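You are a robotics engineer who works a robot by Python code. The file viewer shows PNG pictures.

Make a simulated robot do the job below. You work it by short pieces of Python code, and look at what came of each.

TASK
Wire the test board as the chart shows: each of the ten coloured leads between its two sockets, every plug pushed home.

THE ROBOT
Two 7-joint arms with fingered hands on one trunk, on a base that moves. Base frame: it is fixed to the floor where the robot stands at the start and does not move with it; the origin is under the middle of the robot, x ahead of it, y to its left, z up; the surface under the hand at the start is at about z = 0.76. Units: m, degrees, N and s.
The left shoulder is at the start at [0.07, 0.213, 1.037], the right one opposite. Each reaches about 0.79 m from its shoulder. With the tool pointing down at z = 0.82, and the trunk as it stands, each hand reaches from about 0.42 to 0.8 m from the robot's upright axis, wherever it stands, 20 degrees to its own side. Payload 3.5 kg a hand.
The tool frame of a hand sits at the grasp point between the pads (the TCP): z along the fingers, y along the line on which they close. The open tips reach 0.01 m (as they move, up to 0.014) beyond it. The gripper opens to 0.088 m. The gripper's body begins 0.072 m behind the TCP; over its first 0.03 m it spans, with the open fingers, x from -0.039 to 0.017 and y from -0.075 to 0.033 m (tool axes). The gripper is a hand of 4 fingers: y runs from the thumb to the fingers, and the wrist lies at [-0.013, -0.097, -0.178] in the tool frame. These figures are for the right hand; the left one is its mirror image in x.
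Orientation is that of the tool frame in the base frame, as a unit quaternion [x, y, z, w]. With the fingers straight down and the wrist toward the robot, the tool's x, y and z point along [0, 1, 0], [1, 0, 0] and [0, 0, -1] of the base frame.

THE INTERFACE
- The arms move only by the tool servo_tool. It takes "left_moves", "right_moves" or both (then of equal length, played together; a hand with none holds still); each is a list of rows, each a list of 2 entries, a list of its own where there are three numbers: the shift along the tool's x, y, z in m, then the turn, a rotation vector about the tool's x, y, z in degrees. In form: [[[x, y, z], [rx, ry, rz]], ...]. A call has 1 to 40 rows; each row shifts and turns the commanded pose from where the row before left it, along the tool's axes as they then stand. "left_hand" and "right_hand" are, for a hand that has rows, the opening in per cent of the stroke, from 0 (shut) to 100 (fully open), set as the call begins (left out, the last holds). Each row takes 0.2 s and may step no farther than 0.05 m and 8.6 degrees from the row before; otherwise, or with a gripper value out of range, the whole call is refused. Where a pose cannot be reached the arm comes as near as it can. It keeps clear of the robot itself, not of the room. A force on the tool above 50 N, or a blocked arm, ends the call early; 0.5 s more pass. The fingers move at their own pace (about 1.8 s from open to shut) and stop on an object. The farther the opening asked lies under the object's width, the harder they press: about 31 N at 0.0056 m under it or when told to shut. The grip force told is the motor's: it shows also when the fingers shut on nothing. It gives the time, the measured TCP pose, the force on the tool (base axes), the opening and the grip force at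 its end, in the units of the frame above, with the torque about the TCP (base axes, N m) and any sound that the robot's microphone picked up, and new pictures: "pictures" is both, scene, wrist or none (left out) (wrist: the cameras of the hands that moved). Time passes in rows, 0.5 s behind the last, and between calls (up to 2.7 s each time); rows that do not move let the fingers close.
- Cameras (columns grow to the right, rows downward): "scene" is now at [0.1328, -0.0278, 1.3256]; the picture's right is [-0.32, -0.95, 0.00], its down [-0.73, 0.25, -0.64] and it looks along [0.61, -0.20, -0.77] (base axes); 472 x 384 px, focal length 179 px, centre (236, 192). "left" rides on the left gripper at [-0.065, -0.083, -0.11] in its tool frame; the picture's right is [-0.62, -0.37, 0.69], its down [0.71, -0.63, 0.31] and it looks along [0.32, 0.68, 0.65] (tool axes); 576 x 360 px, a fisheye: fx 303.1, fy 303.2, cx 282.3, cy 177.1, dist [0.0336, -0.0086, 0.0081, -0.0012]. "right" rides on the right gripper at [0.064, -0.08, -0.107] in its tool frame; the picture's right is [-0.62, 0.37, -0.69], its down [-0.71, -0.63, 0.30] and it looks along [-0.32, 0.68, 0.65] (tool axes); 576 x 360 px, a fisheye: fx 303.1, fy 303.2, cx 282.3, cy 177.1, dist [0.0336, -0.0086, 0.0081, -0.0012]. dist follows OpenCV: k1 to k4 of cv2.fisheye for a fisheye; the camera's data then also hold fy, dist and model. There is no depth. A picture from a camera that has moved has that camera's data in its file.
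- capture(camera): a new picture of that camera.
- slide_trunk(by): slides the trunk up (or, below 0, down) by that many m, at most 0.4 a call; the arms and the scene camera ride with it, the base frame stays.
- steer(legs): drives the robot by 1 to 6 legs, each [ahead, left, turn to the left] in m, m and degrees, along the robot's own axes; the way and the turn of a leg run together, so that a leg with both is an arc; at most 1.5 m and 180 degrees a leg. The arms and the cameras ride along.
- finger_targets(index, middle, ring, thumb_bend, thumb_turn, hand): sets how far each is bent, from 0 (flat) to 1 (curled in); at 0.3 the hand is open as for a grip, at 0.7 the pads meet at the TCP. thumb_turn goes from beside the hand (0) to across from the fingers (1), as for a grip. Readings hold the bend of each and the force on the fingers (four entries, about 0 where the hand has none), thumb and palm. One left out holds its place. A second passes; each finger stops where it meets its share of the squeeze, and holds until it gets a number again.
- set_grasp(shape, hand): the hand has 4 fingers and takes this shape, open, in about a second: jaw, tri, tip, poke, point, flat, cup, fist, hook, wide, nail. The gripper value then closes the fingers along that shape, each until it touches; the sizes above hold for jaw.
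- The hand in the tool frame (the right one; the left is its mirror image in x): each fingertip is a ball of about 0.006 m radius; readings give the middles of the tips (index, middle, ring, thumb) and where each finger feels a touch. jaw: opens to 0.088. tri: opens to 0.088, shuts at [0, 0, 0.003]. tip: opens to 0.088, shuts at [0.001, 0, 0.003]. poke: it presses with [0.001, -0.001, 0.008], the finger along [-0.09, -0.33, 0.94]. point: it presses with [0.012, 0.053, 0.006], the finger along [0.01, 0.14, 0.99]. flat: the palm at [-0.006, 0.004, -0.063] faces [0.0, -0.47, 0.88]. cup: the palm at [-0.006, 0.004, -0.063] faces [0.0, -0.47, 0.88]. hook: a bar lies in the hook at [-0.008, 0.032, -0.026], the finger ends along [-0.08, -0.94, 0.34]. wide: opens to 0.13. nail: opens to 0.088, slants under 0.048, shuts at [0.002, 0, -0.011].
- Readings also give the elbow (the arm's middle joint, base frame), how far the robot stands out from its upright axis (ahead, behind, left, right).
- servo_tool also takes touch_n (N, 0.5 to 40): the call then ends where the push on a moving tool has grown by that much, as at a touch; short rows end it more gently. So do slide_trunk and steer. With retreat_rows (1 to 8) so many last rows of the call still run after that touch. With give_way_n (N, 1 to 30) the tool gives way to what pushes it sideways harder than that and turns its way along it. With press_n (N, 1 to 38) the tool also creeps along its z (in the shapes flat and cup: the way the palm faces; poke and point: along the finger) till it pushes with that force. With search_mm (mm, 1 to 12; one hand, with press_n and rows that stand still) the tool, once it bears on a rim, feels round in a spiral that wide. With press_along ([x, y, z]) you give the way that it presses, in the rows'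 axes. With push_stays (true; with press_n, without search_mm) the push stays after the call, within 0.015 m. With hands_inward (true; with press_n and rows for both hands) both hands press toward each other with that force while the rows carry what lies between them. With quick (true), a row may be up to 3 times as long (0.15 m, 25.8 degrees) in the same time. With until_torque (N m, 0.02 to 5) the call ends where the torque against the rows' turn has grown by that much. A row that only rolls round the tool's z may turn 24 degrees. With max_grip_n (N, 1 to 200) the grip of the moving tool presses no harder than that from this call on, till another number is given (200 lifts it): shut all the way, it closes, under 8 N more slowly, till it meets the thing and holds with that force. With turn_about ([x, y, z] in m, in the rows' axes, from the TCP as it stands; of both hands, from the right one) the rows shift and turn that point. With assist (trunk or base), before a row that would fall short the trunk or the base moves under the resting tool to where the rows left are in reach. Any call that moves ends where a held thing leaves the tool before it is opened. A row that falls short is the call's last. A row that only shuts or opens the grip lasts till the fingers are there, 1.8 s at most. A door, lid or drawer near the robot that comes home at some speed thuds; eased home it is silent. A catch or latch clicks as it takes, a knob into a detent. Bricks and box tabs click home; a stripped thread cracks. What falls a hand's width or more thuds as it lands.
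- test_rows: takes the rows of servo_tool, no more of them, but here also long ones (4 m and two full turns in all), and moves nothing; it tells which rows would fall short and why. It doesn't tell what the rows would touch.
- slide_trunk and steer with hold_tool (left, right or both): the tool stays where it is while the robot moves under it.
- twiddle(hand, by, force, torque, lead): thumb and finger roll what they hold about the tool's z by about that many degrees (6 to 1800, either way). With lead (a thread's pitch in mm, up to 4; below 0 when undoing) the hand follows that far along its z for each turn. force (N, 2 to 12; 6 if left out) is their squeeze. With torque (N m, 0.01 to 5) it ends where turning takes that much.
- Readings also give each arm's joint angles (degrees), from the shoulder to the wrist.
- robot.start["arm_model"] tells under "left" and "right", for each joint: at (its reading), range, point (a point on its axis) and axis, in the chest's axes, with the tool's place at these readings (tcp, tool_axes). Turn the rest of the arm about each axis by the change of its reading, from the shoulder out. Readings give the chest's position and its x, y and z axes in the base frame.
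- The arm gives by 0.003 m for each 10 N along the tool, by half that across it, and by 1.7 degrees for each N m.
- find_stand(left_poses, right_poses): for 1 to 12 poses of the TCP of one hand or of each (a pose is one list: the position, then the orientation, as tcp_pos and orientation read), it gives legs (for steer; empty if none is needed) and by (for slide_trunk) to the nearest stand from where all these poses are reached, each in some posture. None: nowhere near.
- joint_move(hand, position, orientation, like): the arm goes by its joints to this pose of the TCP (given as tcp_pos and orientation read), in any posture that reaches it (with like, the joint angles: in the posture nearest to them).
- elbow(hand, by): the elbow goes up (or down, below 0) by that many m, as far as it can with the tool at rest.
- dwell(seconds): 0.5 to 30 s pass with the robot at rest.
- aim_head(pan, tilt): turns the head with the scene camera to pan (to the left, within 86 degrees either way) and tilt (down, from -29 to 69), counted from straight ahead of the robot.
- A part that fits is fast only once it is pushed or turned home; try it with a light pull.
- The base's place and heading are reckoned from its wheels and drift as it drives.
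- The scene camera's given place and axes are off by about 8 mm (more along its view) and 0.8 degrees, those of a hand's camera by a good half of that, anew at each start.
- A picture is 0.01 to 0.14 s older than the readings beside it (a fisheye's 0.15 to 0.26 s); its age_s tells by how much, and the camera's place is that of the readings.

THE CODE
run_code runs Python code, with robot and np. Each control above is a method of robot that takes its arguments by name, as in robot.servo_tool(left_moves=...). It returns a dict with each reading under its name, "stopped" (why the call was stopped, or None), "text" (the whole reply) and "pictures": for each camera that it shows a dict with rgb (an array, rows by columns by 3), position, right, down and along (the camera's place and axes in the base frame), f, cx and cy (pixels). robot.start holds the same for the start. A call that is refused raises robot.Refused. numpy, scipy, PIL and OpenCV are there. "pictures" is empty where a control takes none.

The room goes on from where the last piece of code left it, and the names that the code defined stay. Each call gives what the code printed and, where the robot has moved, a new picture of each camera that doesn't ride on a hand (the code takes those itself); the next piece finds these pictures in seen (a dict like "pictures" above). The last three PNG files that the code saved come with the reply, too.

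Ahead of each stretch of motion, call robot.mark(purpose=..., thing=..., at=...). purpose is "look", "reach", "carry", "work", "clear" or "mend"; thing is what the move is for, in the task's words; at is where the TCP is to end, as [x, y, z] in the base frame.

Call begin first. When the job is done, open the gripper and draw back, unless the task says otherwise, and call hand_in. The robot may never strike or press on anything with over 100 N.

Request:
begin()

```text
The code runs in /workdir/runs/start0.
time_s: 0.0
left_tcp_pos: [0.5607, 0.0389, 1.0079]
left_orientation: [0.707, 0.707, 0.001, -0.001]
left_contact_force: [0.7, -0.2, 0.3]
left_torque: [-0.03, 0.01, 0.0]
left_grip_width: 0.0877
left_finger_force: 0.2
left_shape: jaw
left_bend: [0.3, 0.3, 0.3, 0.3, 0.97]
left_finger forces: [0.0, 0.0, 0.0, 0.0, 0.0, 0.0]
left_fingertips: [[-0.0047, 0.049, 0.0018], [0.0092, 0.0495, 0.0025], [0.0224, 0.05, -0.0005], [0.0007, -0.0502, 0.0011]]
left_joint angles: [148.1, 2.0, 43.8, 89.2, 44.8, -21.6, -2.7]
left_elbow: [0.2448, 0.2032, 1.279]
right_tcp_pos: [0.4447, -0.3441, 0.9928]
right_orientation: [0.707, 0.707, 0.001, 0.0]
right_contact_force: [-0.1, -0.5, 0.4]
right_torque: [-0.02, 0.02, -0.03]
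right_grip_width: 0.0874
right_finger_force: 0.1
right_shape: jaw
right_bend: [0.3, 0.3, 0.3, 0.3, 0.97]
right_finger forces: [0.0, 0.0, 0.2, 0.0, 0.1, 0.0]
right_fingertips: [[0.0056, 0.0492, 0.0016], [-0.009, 0.0496, 0.0033], [-0.0235, 0.0505, 0.0004], [0.0002, -0.0495, 0.001]]
right_joint angles: [169.9, -3.0, -39.0, 120.8, -30.9, -17.6, -16.9]
right_elbow: [0.146, -0.2172, 1.3239]
trunk travel left (down, up): [-0.6, 0.24]
robot x, y, heading: [-0.0013, 0.0015, 0.0]
stands out: [0.625, 0.265, 0.279, 0.401]
chest position: [0.0026, -0.0012, 1.0375]
chest axes: [[1.0, 0.0, -0.0027], [0.0, 1.0, 0.0008], [0.0027, -0.0008, 1.0]]
head pan, tilt: [-18.7, 50.1]
at 0 s; pictures: scene
```

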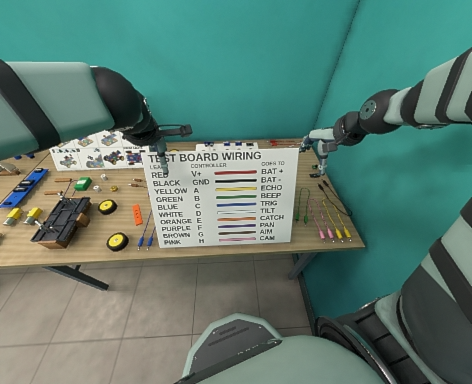

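```python
from PIL import Image
import numpy as np, cv2, json
print(robot.start.keys())
def save(p,name,s=1):
    im=Image.fromarray(np.asarray(p['rgb']).astype(np.uint8))
    if s!=1: im=im.resize((int(im.width*s),int(im.height*s)),Image.LANCZOS)
    im.save(name)
for c in ['scene','left','right']:
    r=robot.capture(camera=c)
    p=r['pictures'][c]
    print(c,{k:v for k,v in p.items() if k!='rgb'})
    save(p,c+'.png',3 if c=='scene' else 2)
print(robot.start['arm_model'])
print(r['text'])
```

```text
dict_keys(['stopped', 'text', 'time_s', 'left_tcp_pos', 'left_orientation', 'left_contact_force', 'left_torque', 'left_grip_width', 'left_finger_force', 'left_shape', 'left_bend', 'left_finger forces', 'left_fingertips', 'left_joint angles', 'left_elbow', 'right_tcp_pos', 'right_orientation', 'right_contact_force', 'right_torque', 'right_grip_width', 'right_finger_force', 'right_shape', 'right_bend', 'right_finger forces', 'right_fingertips', 'right_joint angles', 'right_elbow', 'trunk travel left (down, up)', 'robot x, y, heading', 'stands out', 'chest position', 'chest axes', 'head pan, tilt', 'pictures', 'arm_model'])
scene {'position': array([ 0.1328, -0.0278,  1.3256]), 'right': array([-3.204e-01, -9.473e-01,  1.000e-04]), 'down': array([-0.7286,  0.2464, -0.6391]), 'along': array([ 0.6054, -0.2049, -0.7691]), 'f': 179.2, 'cx': 236.0, 'cy': 192.0, 'age_s': 0.094}
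left {'position': array([ 0.4779, -0.0247,  1.1166]), 'right': array([-0.3688, -0.6195, -0.6929]), 'down': array([-0.6302,  0.7147, -0.3036]), 'along': array([ 0.6832,  0.3246, -0.654 ]), 'f': 303.1, 'cx': 282.3, 'cy': 177.1, 'fy': 303.2, 'dist': array([ 0.0336, -0.0086,  0.0081, -0.0012]), 'model': 'fisheye', 'age_s': 0.19}
right {'position': array([ 0.3651, -0.2798,  1.1008]), 'right': array([ 0.3685, -0.6198,  0.6928]), 'down': array([-0.6302, -0.7145, -0.304 ]), 'along': array([ 0.6835, -0.3246, -0.6538]), 'f': 303.1, 'cx': 282.3, 'cy': 177.1, 'fy': 303.2, 'dist': array([ 0.0336, -0.0086,  0.0081, -0.0012]), 'model': 'fisheye', 'age_s': 0.171}
{'left': {'at': [148.15, 1.98, 43.84, 89.19, 44.83, -21.61, -2.74], 'range': [[-66.0, 170.0], [-23.0, 147.0], [-147.0, 147.0], [2.0, 144.0], [-84.0, 84.0], [-115.0, 115.0], [-172.0, 172.0]], 'point': [[0.0672, 0.1462, 0.0002], [0.0672, 0.2137, 0.0002], [0.1137, 0.2168, 0.0754], [0.2403, 0.2041, 0.2407], [0.3956, 0.052, 0.1888], [0.4575, 0.0533, 0.1513], [0.4908, 0.0532, 0.1076]], 'axis': [[0.0, -1.0, 0.0008], [-0.8508, 0.0004, 0.5255], [-0.5252, -0.0352, -0.8503], [0.5762, 0.7205, -0.3857], [0.5163, 0.0449, 0.8552], [0.0381, -0.9988, 0.0295], [-0.6053, 0.0004, 0.796]], 'slides': [False, False, False, False, False, False, False], 'tcp': [0.5552, 0.0406, -0.026], 'tool_axes': [[-0.0001, 1.0, -0.0006], [1.0, 0.0001, 0.0043], [0.0043, -0.0006, -1.0]]}, 'right': {'at': [169.91, -2.99, -39.0, 120.81, -30.85, -17.59, -16.89], 'range': [[-66.0, 170.0], [-23.0, 147.0], [-147.0, 147.0], [2.0, 144.0], [-84.0, 84.0], [-115.0, 115.0], [-172.0, 172.0]], 'point': [[0.0672, -0.1446, 0.0005], [0.0672, -0.2121, 0.0005], [0.0825, -0.2074, 0.0876], [0.1404, -0.2146, 0.2878], [0.2833, -0.3483, 0.1799], [0.3417, -0.3547, 0.1377], [0.375, -0.3547, 0.0939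]], 'axis': [[0.0, -1.0, 0.0008], [0.985, -0.0001, -0.1725], [0.1723, 0.053, 0.9836], [0.6129, 0.776, -0.1491], [-0.5429, 0.2764, -0.793], [-0.2317, -0.9569, -0.1749], [0.6054, -0.0011, -0.7959]], 'slides': [False, False, False, False, False, False, False], 'tcp': [0.4393, -0.3423, -0.0397], 'tool_axes': [[0.0005, 1.0, -0.001], [1.0, -0.0005, 0.0045], [0.0045, -0.001, -1.0]]}}
taken
at 0 s; pictures: scene.png, left.png, right.png
```

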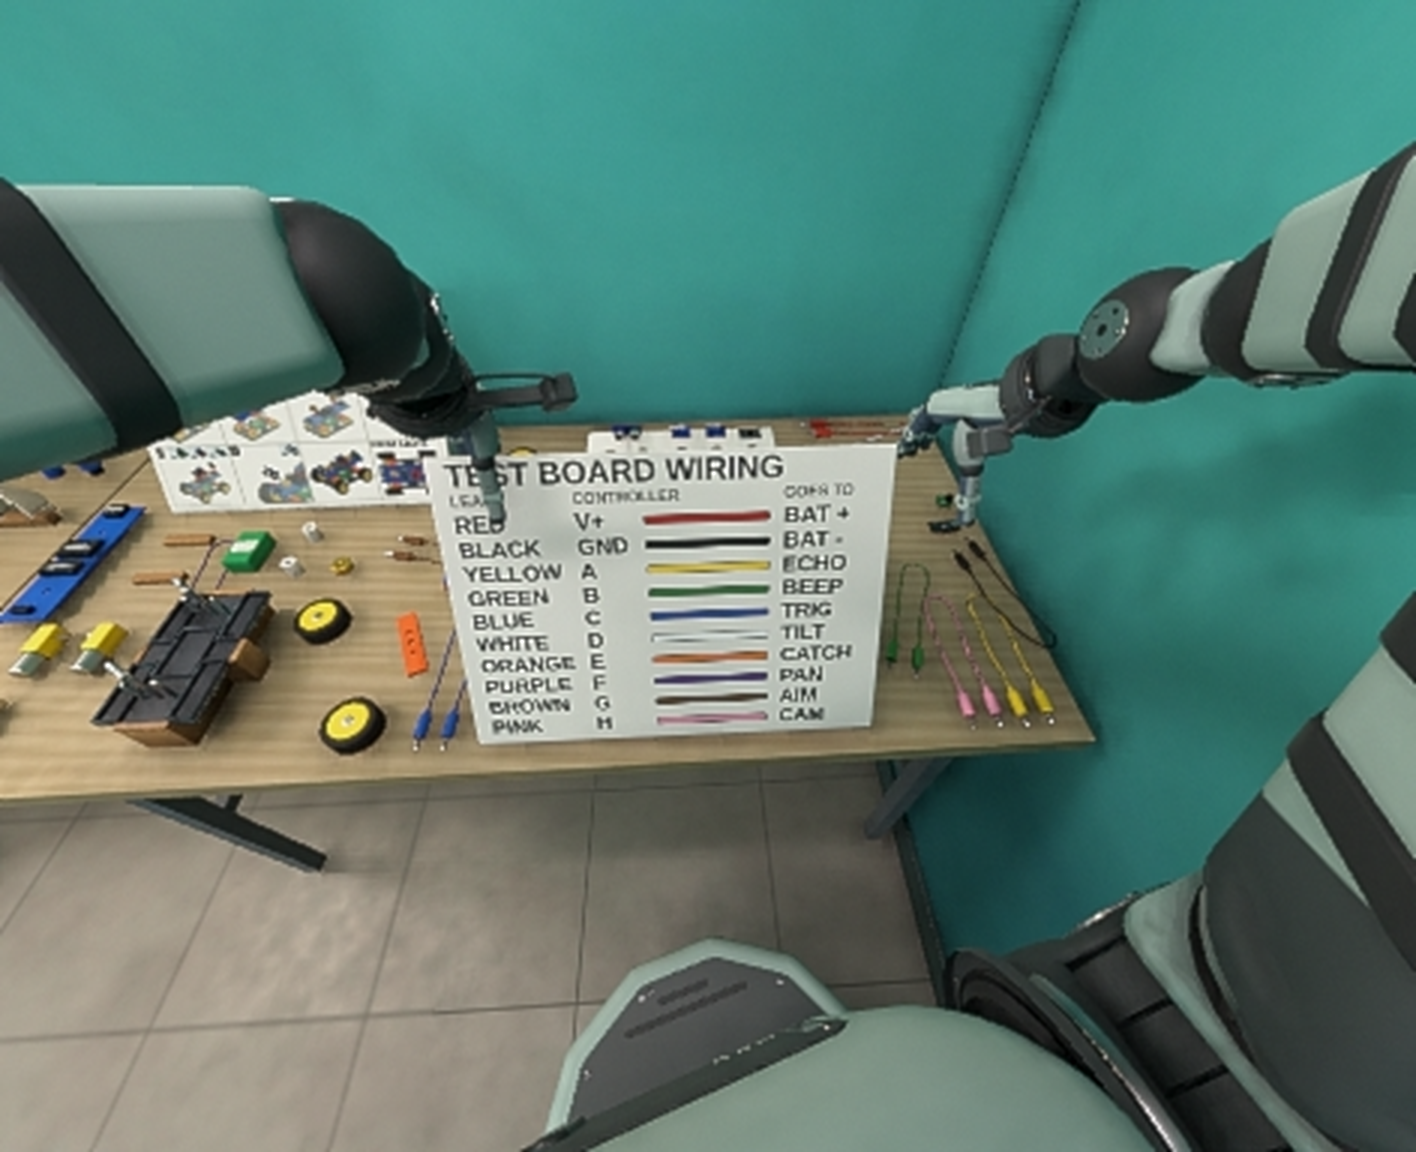

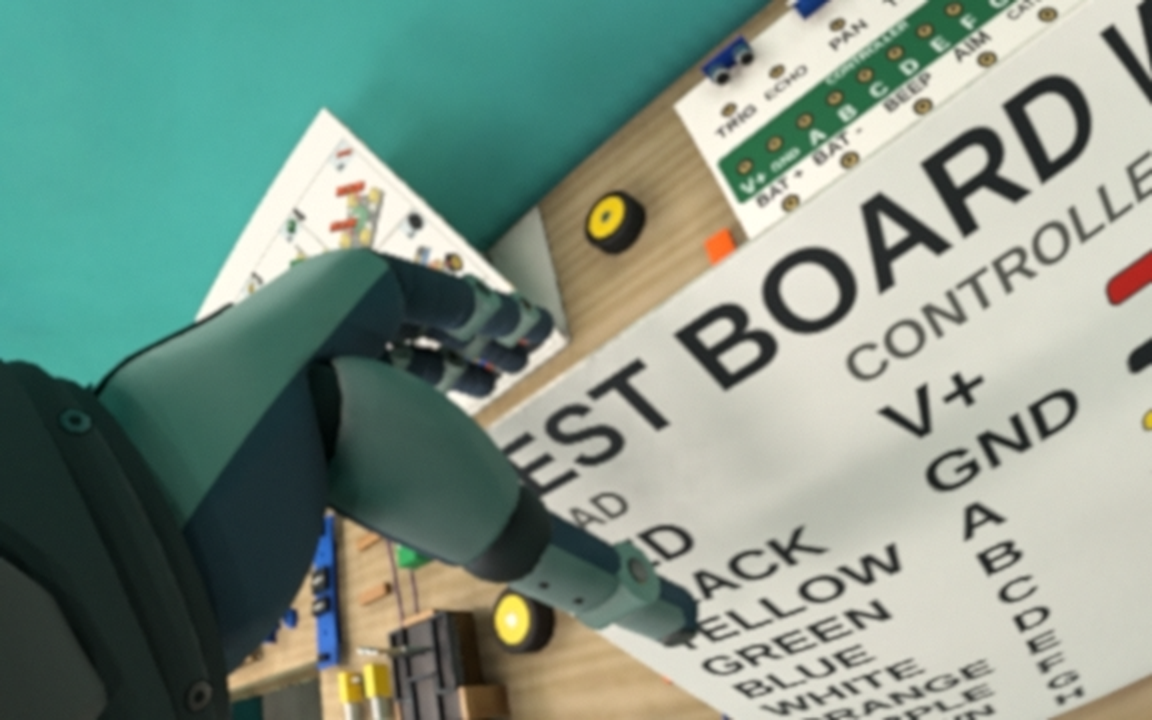

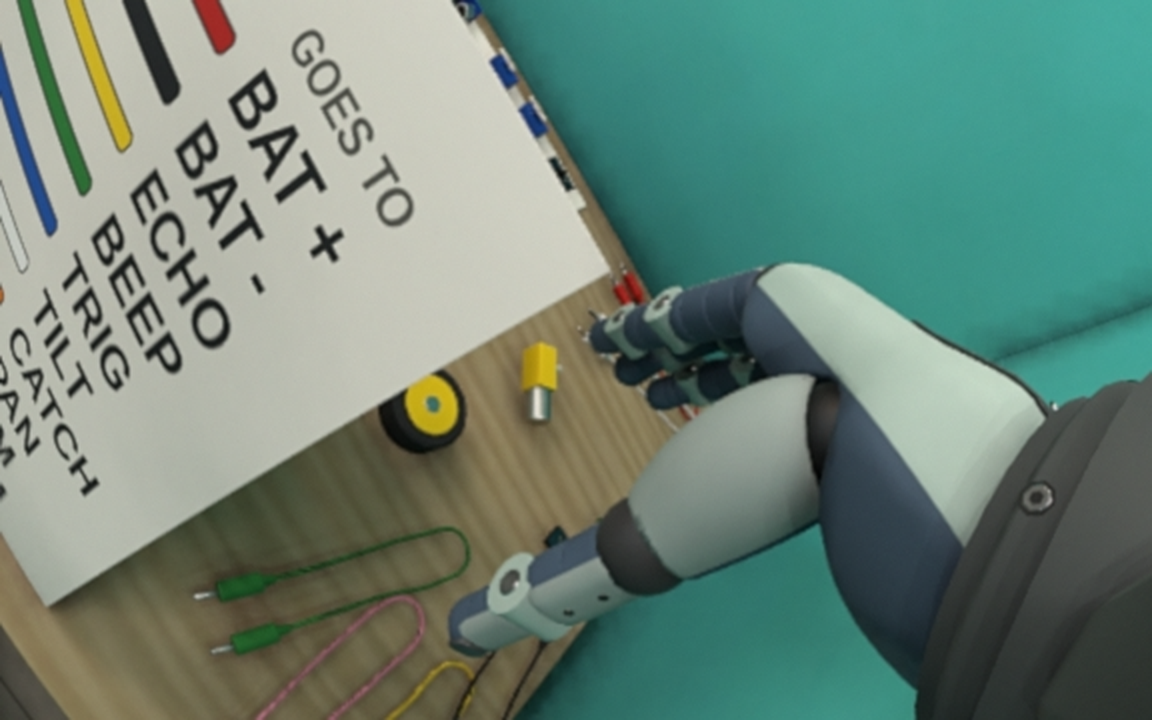

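```python
from scipy.spatial.transform import Rotation as Rot
def ray(p,u,v):
    x=(u-p['cx'])/p['f']; y=(v-p['cy'])/p.get('fy',p['f'])
    if p.get('model')=='fisheye':
        td=np.hypot(x,y); k=p['dist']; t=td
        for _ in range(10):
            t2=t*t
            f=t*(1+k[0]*t2+k[1]*t2**2+k[2]*t2**3+k[3]*t2**4)-td
            df=1+3*k[0]*t2+5*k[1]*t2**2+7*k[2]*t2**3+9*k[3]*t2**4
            t-=f/df
        s=np.sin(t)/max(td,1e-9)
        d=np.array([x*s,y*s,np.cos(t)])
    else:
        d=np.array([x,y,1.]); d/=np.linalg.norm(d)
    return d[0]*np.array(p['right'])+d[1]*np.array(p['down'])+d[2]*np.array(p['along'])
def onz(p,u,v,z=0.76):
    d=ray(p,u,v); o=np.array(p['position']); return o+d*(z-o[2])/d[2]
def proj(p,P):
    P=np.asarray(P,float)-np.array(p['position'])
    x=P@np.array(p['right']); y=P@np.array(p['down']); z=P@np.array(p['along'])
    if p.get('model')=='fisheye':
        r=np.hypot(x,y); t=np.arctan2(r,z); k=p['dist']; t2=t*t
        td=t*(1+k[0]*t2+k[1]*t2**2+k[2]*t2**3+k[3]*t2**4)
        s=td/np.maximum(r,1e-9)
        u=p['cx']+p['f']*x*s; v=p['cy']+p['fy']*y*s
        u=np.where(t<1.5,u,-1e4)
    else:
        u=p['cx']+p['f']*x/z; v=p['cy']+p['f']*y/z
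        u=np.where(z>0,u,-1e4)
    return np.stack([u,v],-1)
def tri(obs):
    A=np.zeros((3,3)); b=np.zeros(3)
    for p,u,v in obs:
        d=ray(p,u,v); M=np.eye(3)-np.outer(d,d); A+=M; b+=M@np.array(p['position'])
    X=np.linalg.solve(A,b)
    return X,[np.round(proj(p,X)-np.array([u,v]),1) for p,u,v in obs]
def ortho(p,x0,x1,y0,y1,z=0.76,res=0.001,grid=0.05,name=None):
    # image up = +x, image left = +y
    xs=np.arange(x1,x0,-res); ys=np.arange(y1,y0,-res)
    X,Y=np.meshgrid(xs,ys,indexing='ij')
    uv=proj(p,np.stack([X,Y,np.full_like(X,z)],-1)).astype(np.float32)
    im=cv2.remap(np.ascontiguousarray(p['rgb']).astype(np.uint8),uv[...,0],uv[...,1],cv2.INTER_CUBIC)
    if grid:
        ov=im.copy()
        for gx in np.arange(np.ceil(x0/grid)*grid,x1,grid):
            r=int(round((x1-gx)/res)); cv2.line(ov,(0,r),(im.shape[1],r),(255,0,255),1)
        for gy in np.arange(np.ceil(y0/grid)*grid,y1,grid):
            c=int(round((y1-gy)/res)); cv2.line(ov,(c,0),(c,im.shape[0]),(255,0,255),1)
        im=cv2.addWeighted(im,0.75,ov,0.25,0)
        for gx in np.arange(np.ceil(x0/grid)*grid,x1,grid):
            r=int(round((x1-gx)/res)); cv2.putText(im,'%.2f'%gx,(2,r-2),0,0.4,(255,255,0),1)
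        for gy in np.arange(np.ceil(y0/grid)*grid,y1,grid):
            c=int(round((y1-gy)/res)); cv2.putText(im,'%.2f'%gy,(c+2,12),0,0.4,(255,255,0),1)
    if name: Image.fromarray(im).save(name)
    return im
def cap(c,n=1):
    ps=[robot.capture(camera=c)['pictures'][c] for _ in range(n)]
    p=dict(ps[-1]); p['rgb']=np.clip(np.mean([np.asarray(q['rgb'],float) for q in ps],0)+.5,0,255).astype(np.uint8)
    return p
S0=cap('scene',4);L0=cap('left',4);R0=cap('right',4)
ortho(S0,0.25,1.05,-0.75,0.75,name='o1.png')
ortho(L0,0.25,1.05,-0.75,0.75,name='o2.png')
ortho(R0,0.25,1.05,-0.75,0.75,name='o3.png')
print('chart TR',tri([(S0,897/3,446/3),(R0,609/2,272/2)]))
print('chart BR',tri([(S0,872/3,725/3),(R0,50/2,606/2)]))
print('chart TL',tri([(S0,424/3,458/3),(L0,487/2,428/2)]))
print(onz(S0,480/3,743/3),onz(S0,872/3,725/3),onz(S0,1095/3,741/3),onz(S0,0,800/3))
```

```text
chart TR (array([ 0.44611569, -0.30727118,  1.04088288]), [array([ 0.2, -1. ]), array([-6.6,  2.6])])
chart BR (array([ 0.33166688, -0.28755632,  0.73302892]), [array([-2.8, -1.3]), array([0.5, 9.6])])
chart TL (array([0.64499628, 0.10203304, 0.97225566]), [array([2. , 2.1]), array([-9.3, -2. ])])
[0.43378688 0.13200007 0.76      ] [ 0.3155479  -0.28220091  0.76      ] [ 0.22136476 -0.50316924  0.76      ] [0.52812228 0.59777441 0.76      ]
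at 0 s; pictures: o1.png, o2.png, o3.png
```

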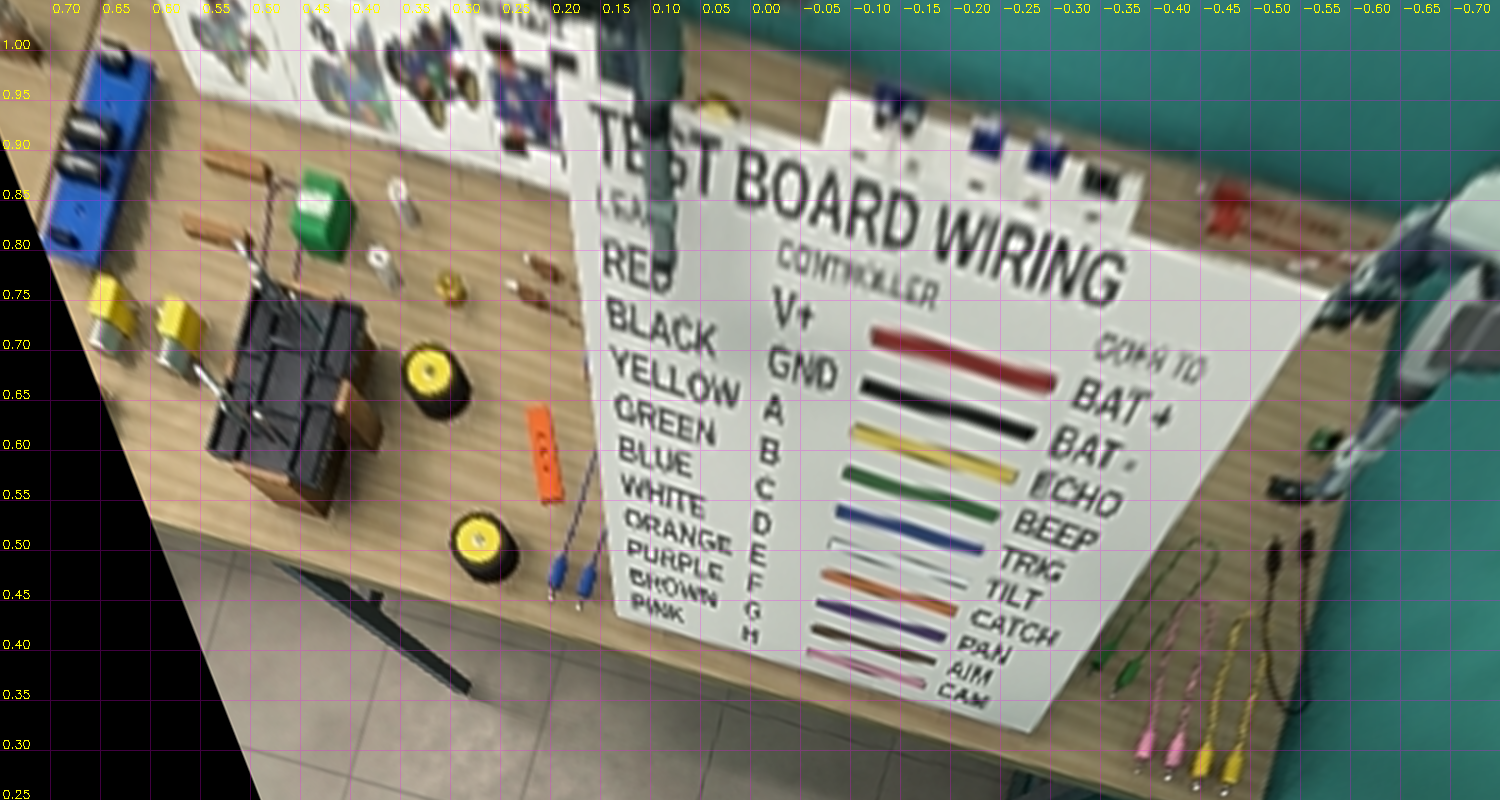

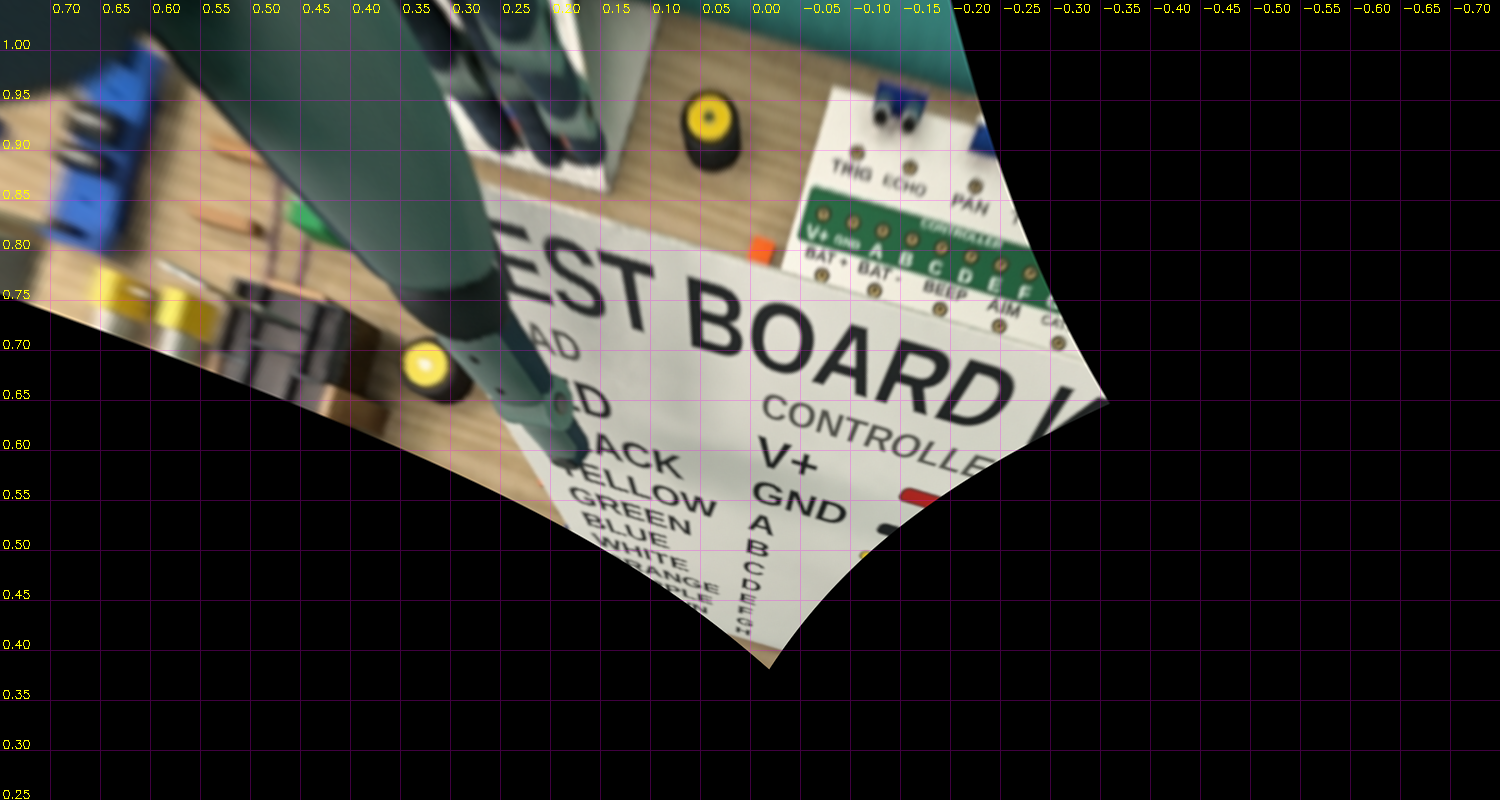

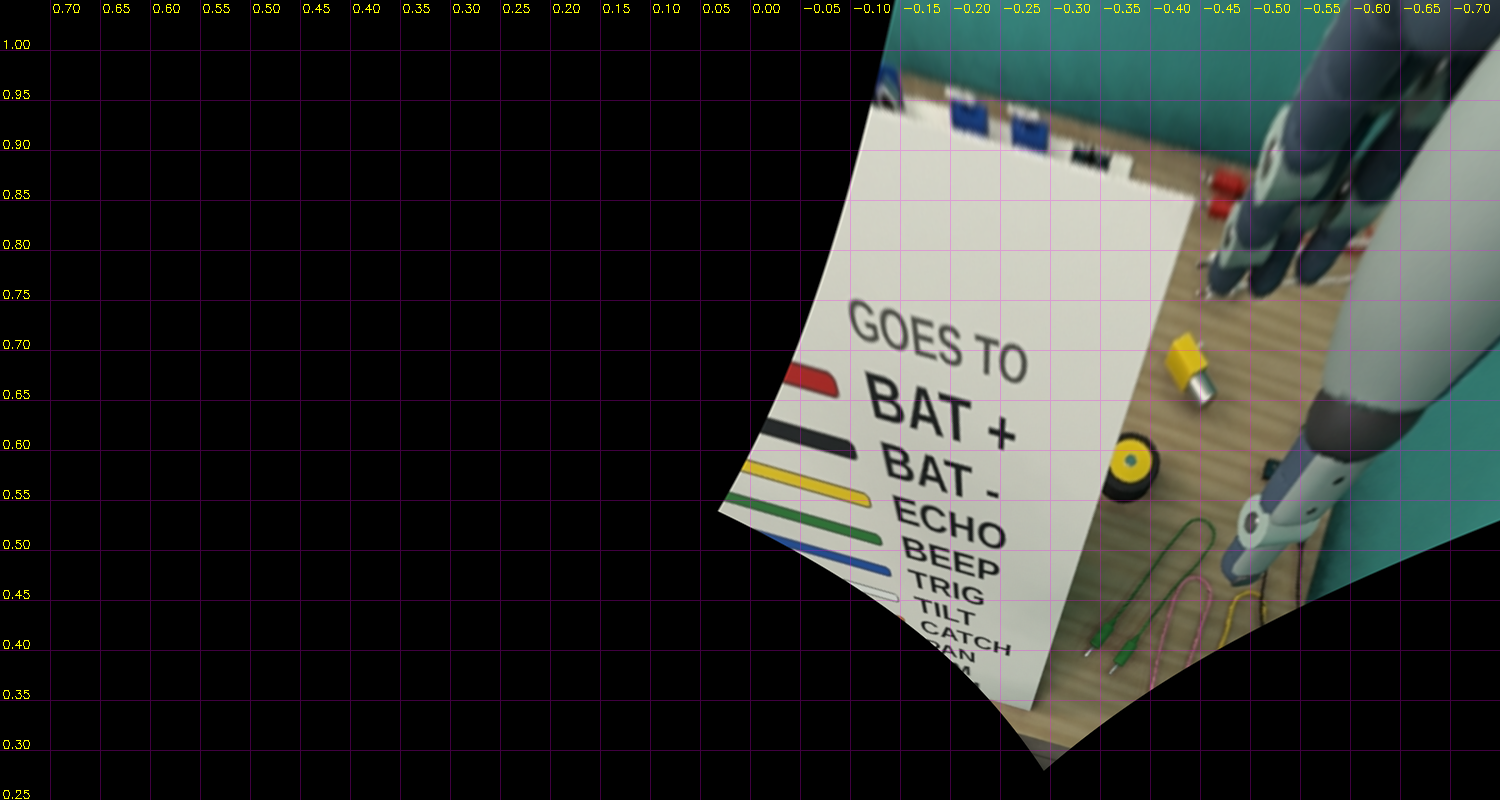

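```python
import time
def crop(p,u0,v0,u1,v1,s,name=None,grid=True):
    im=np.asarray(p['rgb']).astype(np.uint8)
    M=np.array([[1/s,0,u0],[0,1/s,v0]])
    out=cv2.warpAffine(im,M,(int((u1-u0)*s),int((v1-v0)*s)),flags=cv2.INTER_CUBIC|cv2.WARP_INVERSE_MAP)
    if grid:
        st=10 if s>=5 else 20
        for u in range(int(np.ceil(u0/st)*st),int(u1),st):
            c=int((u-u0)*s); cv2.line(out,(c,0),(c,8),(255,255,0),1); cv2.putText(out,str(u),(c+2,18),0,0.38,(255,0,255),1)
        for v in range(int(np.ceil(v0/st)*st),int(v1),st):
            r=int((v-v0)*s); cv2.line(out,(0,r),(8,r),(255,255,0),1); cv2.putText(out,str(v),(10,r+4),0,0.38,(255,0,255),1)
    if name: Image.fromarray(out).save(name)
    return out
S0=cap('scene',12);L0=cap('left',6);R0=cap('right',6)
crop(S0,0,130,180,270,8,'a.png')
crop(S0,240,120,400,290,7,'b.png')
crop(R0,80,240,280,360,7,'c.png')
for uv in [(880,760),(945,990),(905,830)]:
    print(onz(S0,uv[0]/3,uv[1]/3,0.0))
```

```text
[ 0.47301286 -0.5963171   0.        ]
[ 0.03091706 -0.48265639  0.        ]
[ 0.31071896 -0.56696082  0.        ]
at 0 s; pictures: a.png, b.png, c.png
```

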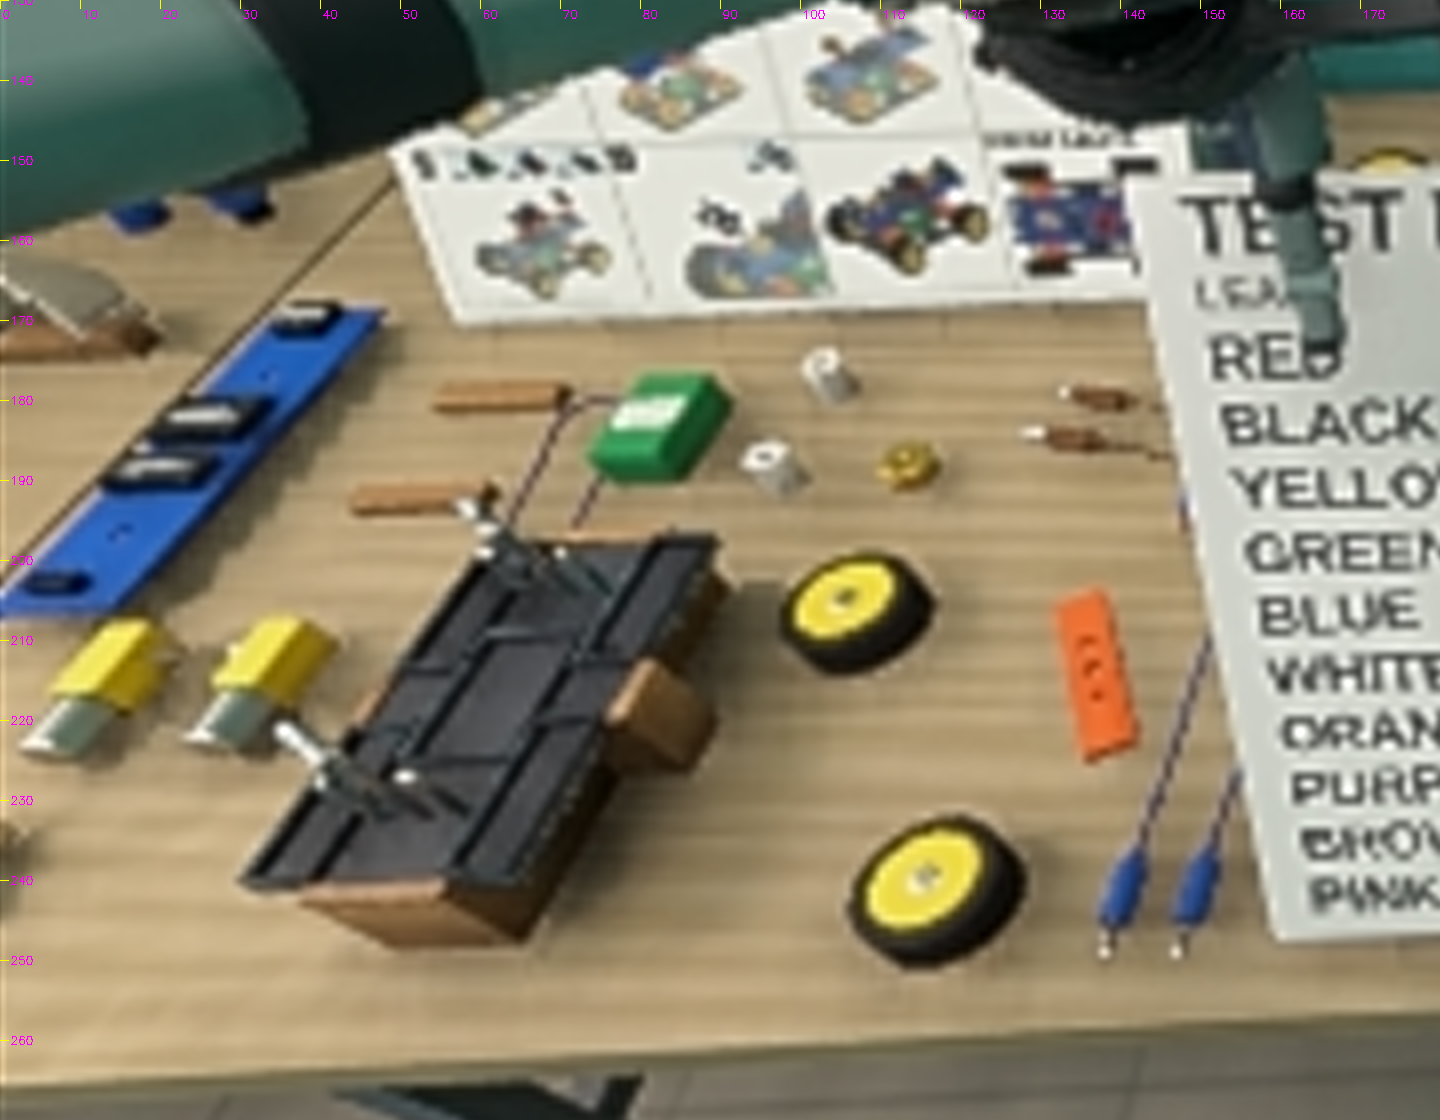

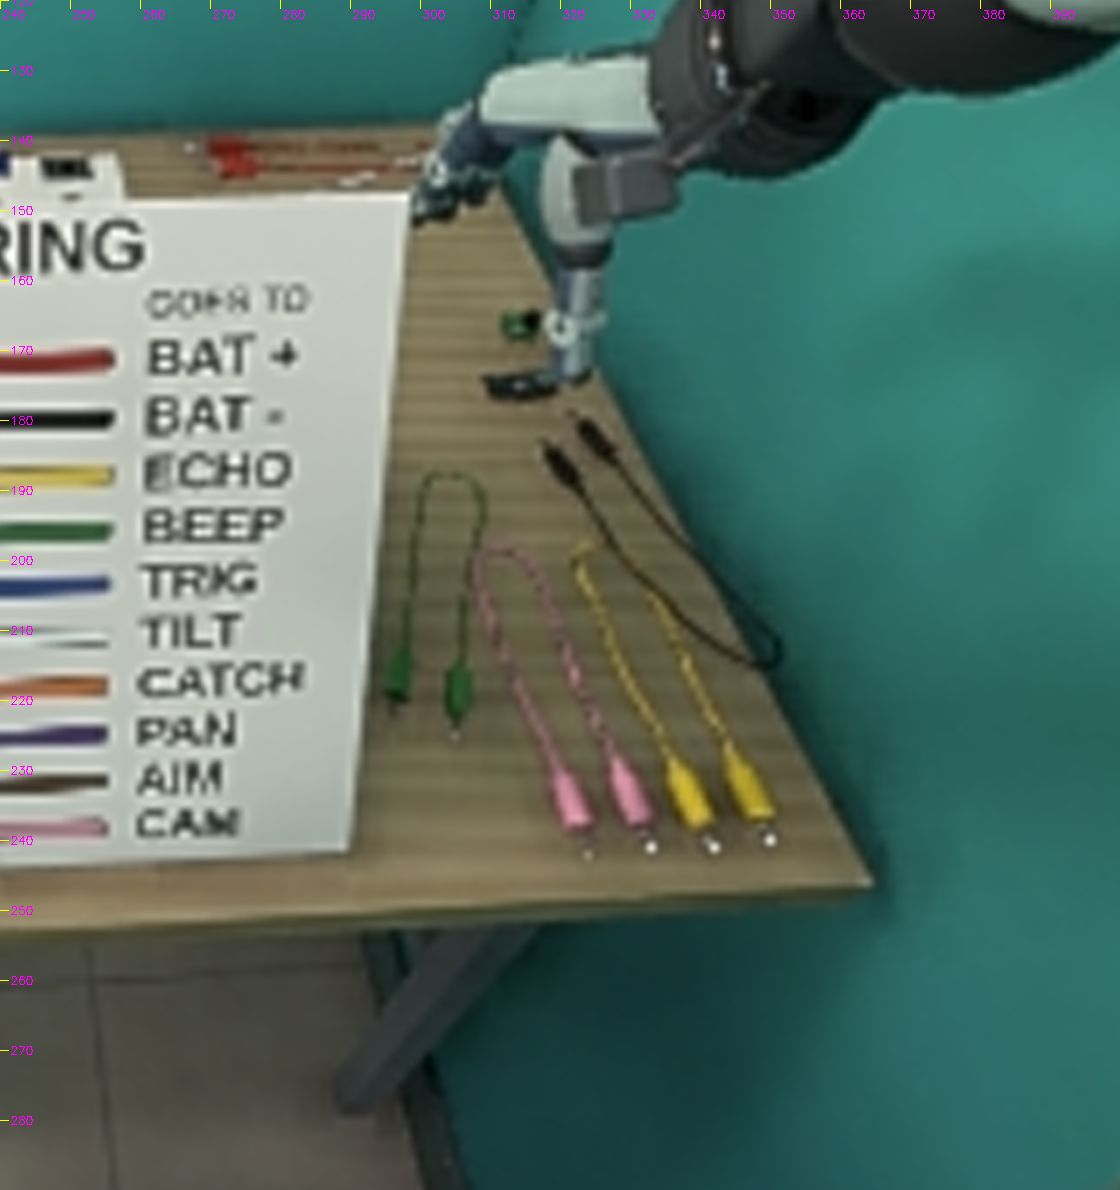

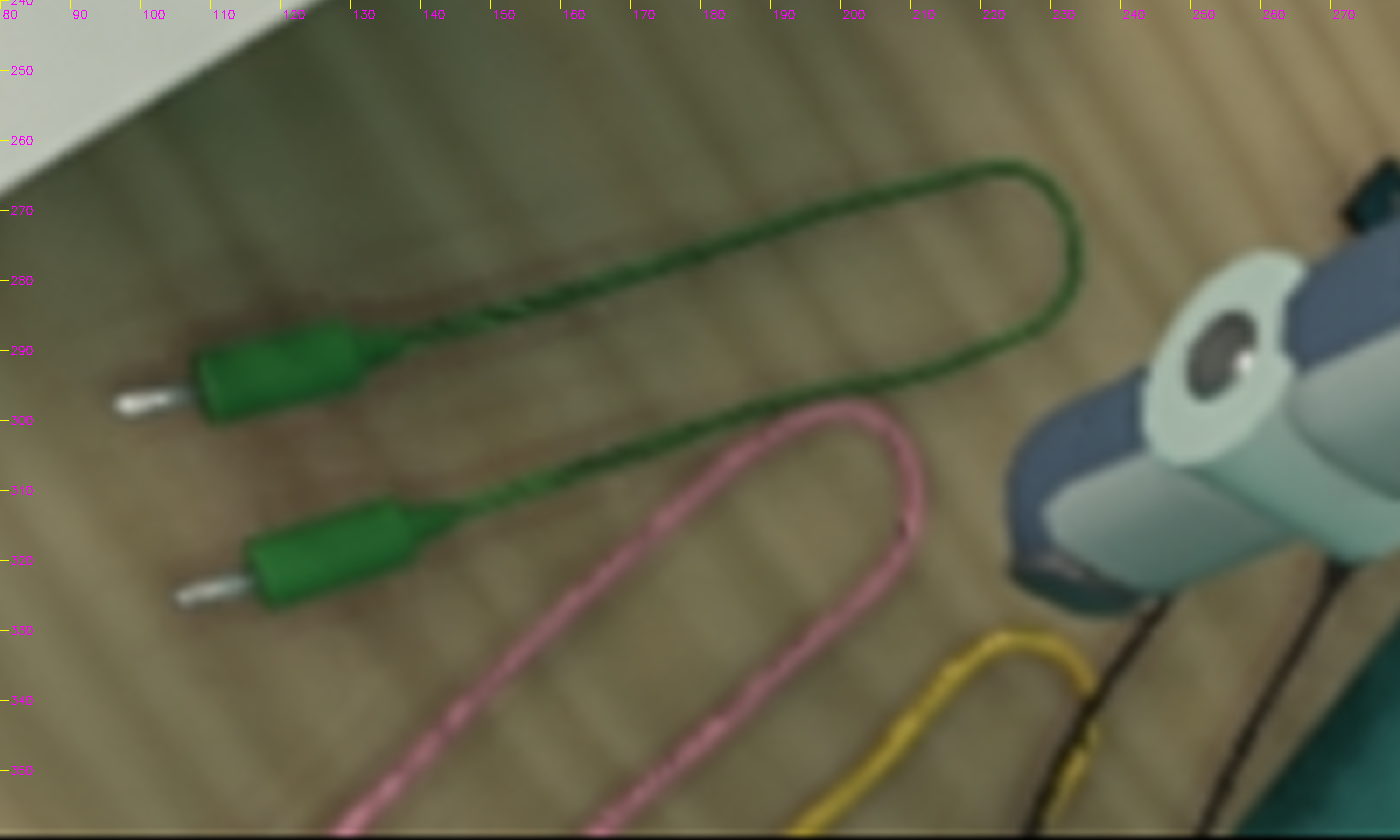

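```python
print('green tip1',tri([(S0,296,221.5),(R0,96.5,297.8)]))
print('green tip2',tri([(S0,305,225),(R0,105,325.5)]))
print('green bend',tri([(S0,304.5,187.7),(R0,232,270)]))
print('wheel',tri([(S0,105.7,204.5),(L0,512/2,620/2)]))
print('wheel2',tri([(S0,173.5,151.5),(L0,606/2,217/2)]))
print('board corner',tri([(S0,589/3,433/3),(L0,676/2,105/2)]))
TH=np.radians(-15.9)
RT=Rot.from_euler('z',TH).as_matrix()   # table->base
def T2B(p): return RT@np.asarray(p,float)
def B2T(p): return RT.T@np.asarray(p,float)
for n,uv in dict(edgeL=(0,266),edgeR=(365,246.5),edgeM=(180,256),backR=(309,137.5),backM=(170,141.5),chBL=(159.8,247.5),chBR=(290,241.5)).items():
    print(n,np.round(B2T(onz(S0,*uv,0.76)),3))
def insB(yaw,phi=45,opt='B'):
    h=np.array([np.cos(np.radians(yaw)),np.sin(np.radians(yaw)),0]); a=np.array([0,0,-1.]); f=np.radians(phi)
    z=np.sin(f)*a+np.cos(f)*h; x=(-np.cos(f)*a+np.sin(f)*h)*(1 if opt=='B' else -1)
    return np.column_stack([x,np.cross(z,x),z])
for u in [0.8,0.9,0.95,1.0,1.05,1.1]:
    R=RT@insB(90); P=T2B([u,0.03,0.80])
    r=robot.find_stand(right_poses=[list(P)+list(Rot.from_matrix(R).as_quat())])
    print(u,r if not isinstance(r,dict) else {k:v for k,v in r.items() if k in('legs','by','text')})
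```

```text
green tip1 (array([ 0.38971999, -0.34219673,  0.74506775]), [array([-2.1, -0.9]), array([0.6, 7.2])])
green tip2 (array([ 0.37116128, -0.37169404,  0.73250368]), [array([-2.4, -0.8]), array([1.5, 7.6])])
green bend (array([ 0.53459272, -0.47338769,  0.73274264]), [array([-2. , -1.1]), array([0. , 6.5])])
wheel (array([0.68230314, 0.32184368, 0.76016131]), [array([-0.3, -0.4]), array([1. , 0.4])])
wheel2 (array([0.85928928, 0.03036616, 0.81350038]), [array([-0.3, -0.4]), array([1.3, 0.4])])
board corner (array([ 0.97796806, -0.08669563,  0.74498032]), [array([-0.1, -0.2]), array([0.5, 0.3])])
edgeL [0.346 0.721 0.76 ]
edgeR [ 0.352 -0.424  0.76 ]
edgeM [0.35  0.177 0.76 ]
backR [ 0.974 -0.433  0.76 ]
backM [0.973 0.323 0.76 ]
chBL [0.382 0.247 0.76 ]
chBR [ 0.381 -0.183  0.76 ]
0.8 {'text': 'legs: [[0.15, 0.0, 0.0]]\nby: 0.0', 'legs': [[0.15, 0.0, 0.0]], 'by': 0.0}
0.9 {'text': 'legs: [[0.225, -0.075, 0.0]]\nby: 0.0', 'legs': [[0.225, -0.075, 0.0]], 'by': 0.0}
0.95 {'text': 'legs: [[0.225, -0.075, 0.0], [0.0, 0.0, 15.0]]\nby: 0.0', 'legs': [[0.225, -0.075, 0.0], [0.0, 0.0, 15.0]], 'by': 0.0}
1.0 {'text': 'legs: [[0.225, -0.075, 0.0], [0.0, 0.0, 30.0]]\nby: 0.0', 'legs': [[0.225, -0.075, 0.0], [0.0, 0.0, 30.0]], 'by': 0.0}
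1.05 {'text': 'legs: [[0.3, -0.075, 0.0], [0.0, 0.0, 15.0]]\nby: 0.1', 'legs': [[0.3, -0.075, 0.0], [0.0, 0.0, 15.0]], 'by': 0.1}
1.1 {'text': 'legs: None\nby: None', 'legs': None, 'by': None}
at 0 s; pictures: scene
```

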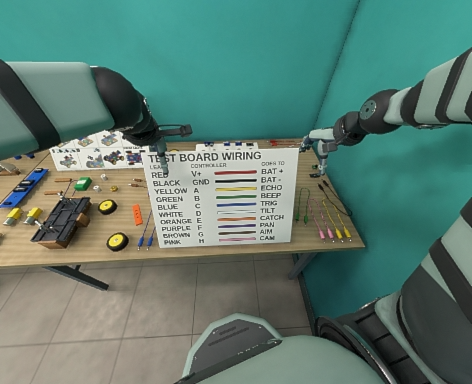

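```python
AM=robot.start['arm_model']
def rotm(ax,a):
    x,y,z=ax; c=np.cos(a); s=np.sin(a); C=1-c
    return np.array([[c+x*x*C,x*y*C-z*s,x*z*C+y*s],[y*x*C+z*s,c+y*y*C,y*z*C-x*s],[z*x*C-y*s,z*y*C+x*s,c+z*z*C]])
ARM={}
for h in ['left','right']:
    m=AM[h]; ax=np.array(m['axis']); ax/=np.linalg.norm(ax,axis=1)[:,None]
    ARM[h]=dict(at=np.array(m['at']),rng=np.array(m['range']),pt=np.array(m['point']),ax=ax,tcp=np.array(m['tcp']),R=Rot.from_matrix(np.array(m['tool_axes']).T).as_matrix())
def fk(h,q):
    m=ARM[h]; R=np.eye(3); t=np.zeros(3); P=[];A=[]
    for i in range(7):
        P.append(R@m['pt'][i]+t); A.append(R@m['ax'][i])
        Ri=rotm(m['ax'][i],np.radians(q[i]-m['at'][i])); ti=m['pt'][i]-Ri@m['pt'][i]
        t=R@ti+t; R=R@Ri
    return R@m['tcp']+t,R@m['R'],np.array(P),np.array(A)
def rlog(R):
    c=np.clip((np.trace(R)-1)/2,-1,1); a=np.arccos(c)
    w=np.array([R[2,1]-R[1,2],R[0,2]-R[2,0],R[1,0]-R[0,1]])
    if a<1e-6: return w/2
    if a>3.1: return Rot.from_matrix(R).as_rotvec()
    return w*a/(2*np.sin(a))
def jac(p,P,A):
    return np.vstack([np.cross(A,p-P).T,A.T*0.2])
def ik(h,p,R,q0,it=40,margin=2):
    q=np.array(q0,float); lo=ARM[h]['rng'][:,0]+margin; hi=ARM[h]['rng'][:,1]-margin
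    for k in range(it):
        pc,Rc,P,A=fk(h,q); e=np.r_[p-pc,0.2*rlog(R@Rc.T)]
        if np.linalg.norm(e)<2e-4: break
        J=jac(pc,P,A); free=np.ones(7,bool)
        for _ in range(3):
            Jf=J*free; dq=np.degrees(Jf.T@np.linalg.solve(Jf@Jf.T+1e-4*np.eye(6),e))
            bad=((q<=lo+1e-6)&(dq<0))|((q>=hi-1e-6)&(dq>0))
            if not bad.any(): break
            free&=~bad
        dq*=min(1,20/max(np.abs(dq).max(),1e-9)); q=np.clip(q+dq,lo,hi)
    return q,np.linalg.norm(e)
def allik(h,p,R,n=40,seed=0):
    rs=np.random.RandomState(seed); out=[]; rg=ARM[h]['rng']
    for i in range(n):
        q,e=ik(h,p,R,rs.uniform(rg[:,0],rg[:,1]))
        if e<1e-3: out.append(q)
    return out
for h in ['left','right']:
    p,R,P,A=fk(h,[0,0,0,0,0,0,0]); print(h); print(np.round(P,3)); print(np.round(A,3)); print(np.round(p,3))
    p,R,P,A=fk(h,ARM[h]['at']); print('wrist in tool',np.round((P[5]-p)@R,3),np.round((P[6]-p)@R,3),np.round(A[6]@R,3))
t=time.time(); s=allik('right',np.array([0.6,-0.1,-0.38]),insB(90)); print(time.time()-t)
for q in s: print(np.round(q),np.round(fk('right',q)[2][3],2))
```

```text
left
[[ 0.067  0.146  0.   ]
 [ 0.067  0.214  0.   ]
 [ 0.067  0.214 -0.088]
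 [ 0.039  0.213 -0.295]
 [ 0.069  0.213 -0.517]
 [ 0.069  0.213 -0.589]
 [ 0.069  0.213 -0.644]]
[[ 0.    -1.     0.001]
 [ 1.    -0.     0.003]
 [-0.003  0.001  1.   ]
 [-0.     1.    -0.001]
 [ 1.    -0.     0.003]
 [ 0.    -1.     0.001]
 [-0.003  0.001  1.   ]]
[ 0.04   0.2   -0.789]
wrist in tool [ 0.013 -0.097 -0.178] [ 0.013 -0.064 -0.134] [-0.    -0.602 -0.799]
right
[[ 0.067 -0.145  0.   ]
 [ 0.067 -0.212  0.001]
 [ 0.067 -0.212 -0.088]
 [ 0.039 -0.212 -0.295]
 [ 0.069 -0.213 -0.516]
 [ 0.069 -0.213 -0.588]
 [ 0.069 -0.213 -0.643]]
[[ 0.    -1.     0.001]
 [-1.     0.    -0.003]
 [ 0.003 -0.001 -1.   ]
 [ 0.     1.    -0.001]
 [-1.    -0.    -0.003]
 [ 0.    -1.     0.001]
 [ 0.003 -0.001 -1.   ]]
[ 0.04  -0.2   -0.789]
wrist in tool [-0.013 -0.097 -0.178] [-0.013 -0.064 -0.134] [-0.     0.602  0.799]
0.7531251907348633
[ 66.  38.  78.  72.   5.  -2. -44.] [ 0.29 -0.37 -0.1 ]
[ 79. -20. -61.  63. -55.  51.  59.] [ 0.34 -0.13 -0.07]
[ 80.  32.  49.  72. -12.  -1. -26.] [ 0.32 -0.35 -0.06]
[ 77.  34.  56.  72.  -8.  -2. -31.] [ 0.31 -0.36 -0.07]
[ 79.  33.  50.  72. -12.  -1. -27.] [ 0.32 -0.35 -0.06]
[ 90.  15.  10.  68. -37.   8.   3.] [ 0.35 -0.28 -0.03]
[ 87.  -9. -34.  63. -54.  33.  37.] [ 0.36 -0.18 -0.04]
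[ 79. -20. -60.  63. -55.  50.  59.] [ 0.34 -0.13 -0.07]
[ 62.  38.  87.  72.  10.  -2. -50.] [ 0.29 -0.37 -0.12]
[ 89.  19.  18.  69. -32.   6.  -3.] [ 0.35 -0.3  -0.03]
[ 43.  34. 126.  70.  30.   4. -73.] [ 0.26 -0.36 -0.18]
[ 36.  28. 143.  68.  39.  10. -85.] [ 0.25 -0.33 -0.2 ]
[ 85.  27.  36.  71. -21.   1. -17.] [ 0.33 -0.33 -0.05]
[ 85.  27.  35.  71. -21.   1. -16.] [ 0.33 -0.33 -0.05]
[ 51.  37. 108.  71.  21.   1. -62.] [ 0.27 -0.37 -0.15]
[ 44.  34. 123.  70.  29.   4. -71.] [ 0.26 -0.36 -0.17]
[ 71.  37.  68.  72.  -1.  -2. -38.] [ 0.3  -0.37 -0.09]
[ 40.  32. 132.  69.  33.   6. -77.] [ 0.25 -0.35 -0.19]
[ 72.  36.  66.  72.  -2.  -2. -37.] [ 0.31 -0.37 -0.09]
[ 69.  37.  72.  72.   1.  -2. -41.] [ 0.3  -0.37 -0.1 ]
[  31.   -9. -145.   63.   54.   54. -143.] [ 0.24 -0.18 -0.24]
[ 78. -21. -62.  63. -55.  52.  60.] [ 0.34 -0.13 -0.07]
[ 87.  23.  25.  70. -27.   3.  -9.] [ 0.34 -0.32 -0.04]
[  31.   -9. -145.   63.   54.   54. -143.] [ 0.24 -0.18 -0.24]
[ 42.  33. 128.  69.  31.   5. -75.] [ 0.25 -0.35 -0.18]
[  31.  -11. -142.   63.   54.   56. -146.] [ 0.24 -0.17 -0.24]
[ 42.  33. 127.  69.  31.   5. -74.] [ 0.26 -0.35 -0.18]
at 0 s; pictures: none, as the robot has not moved
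```

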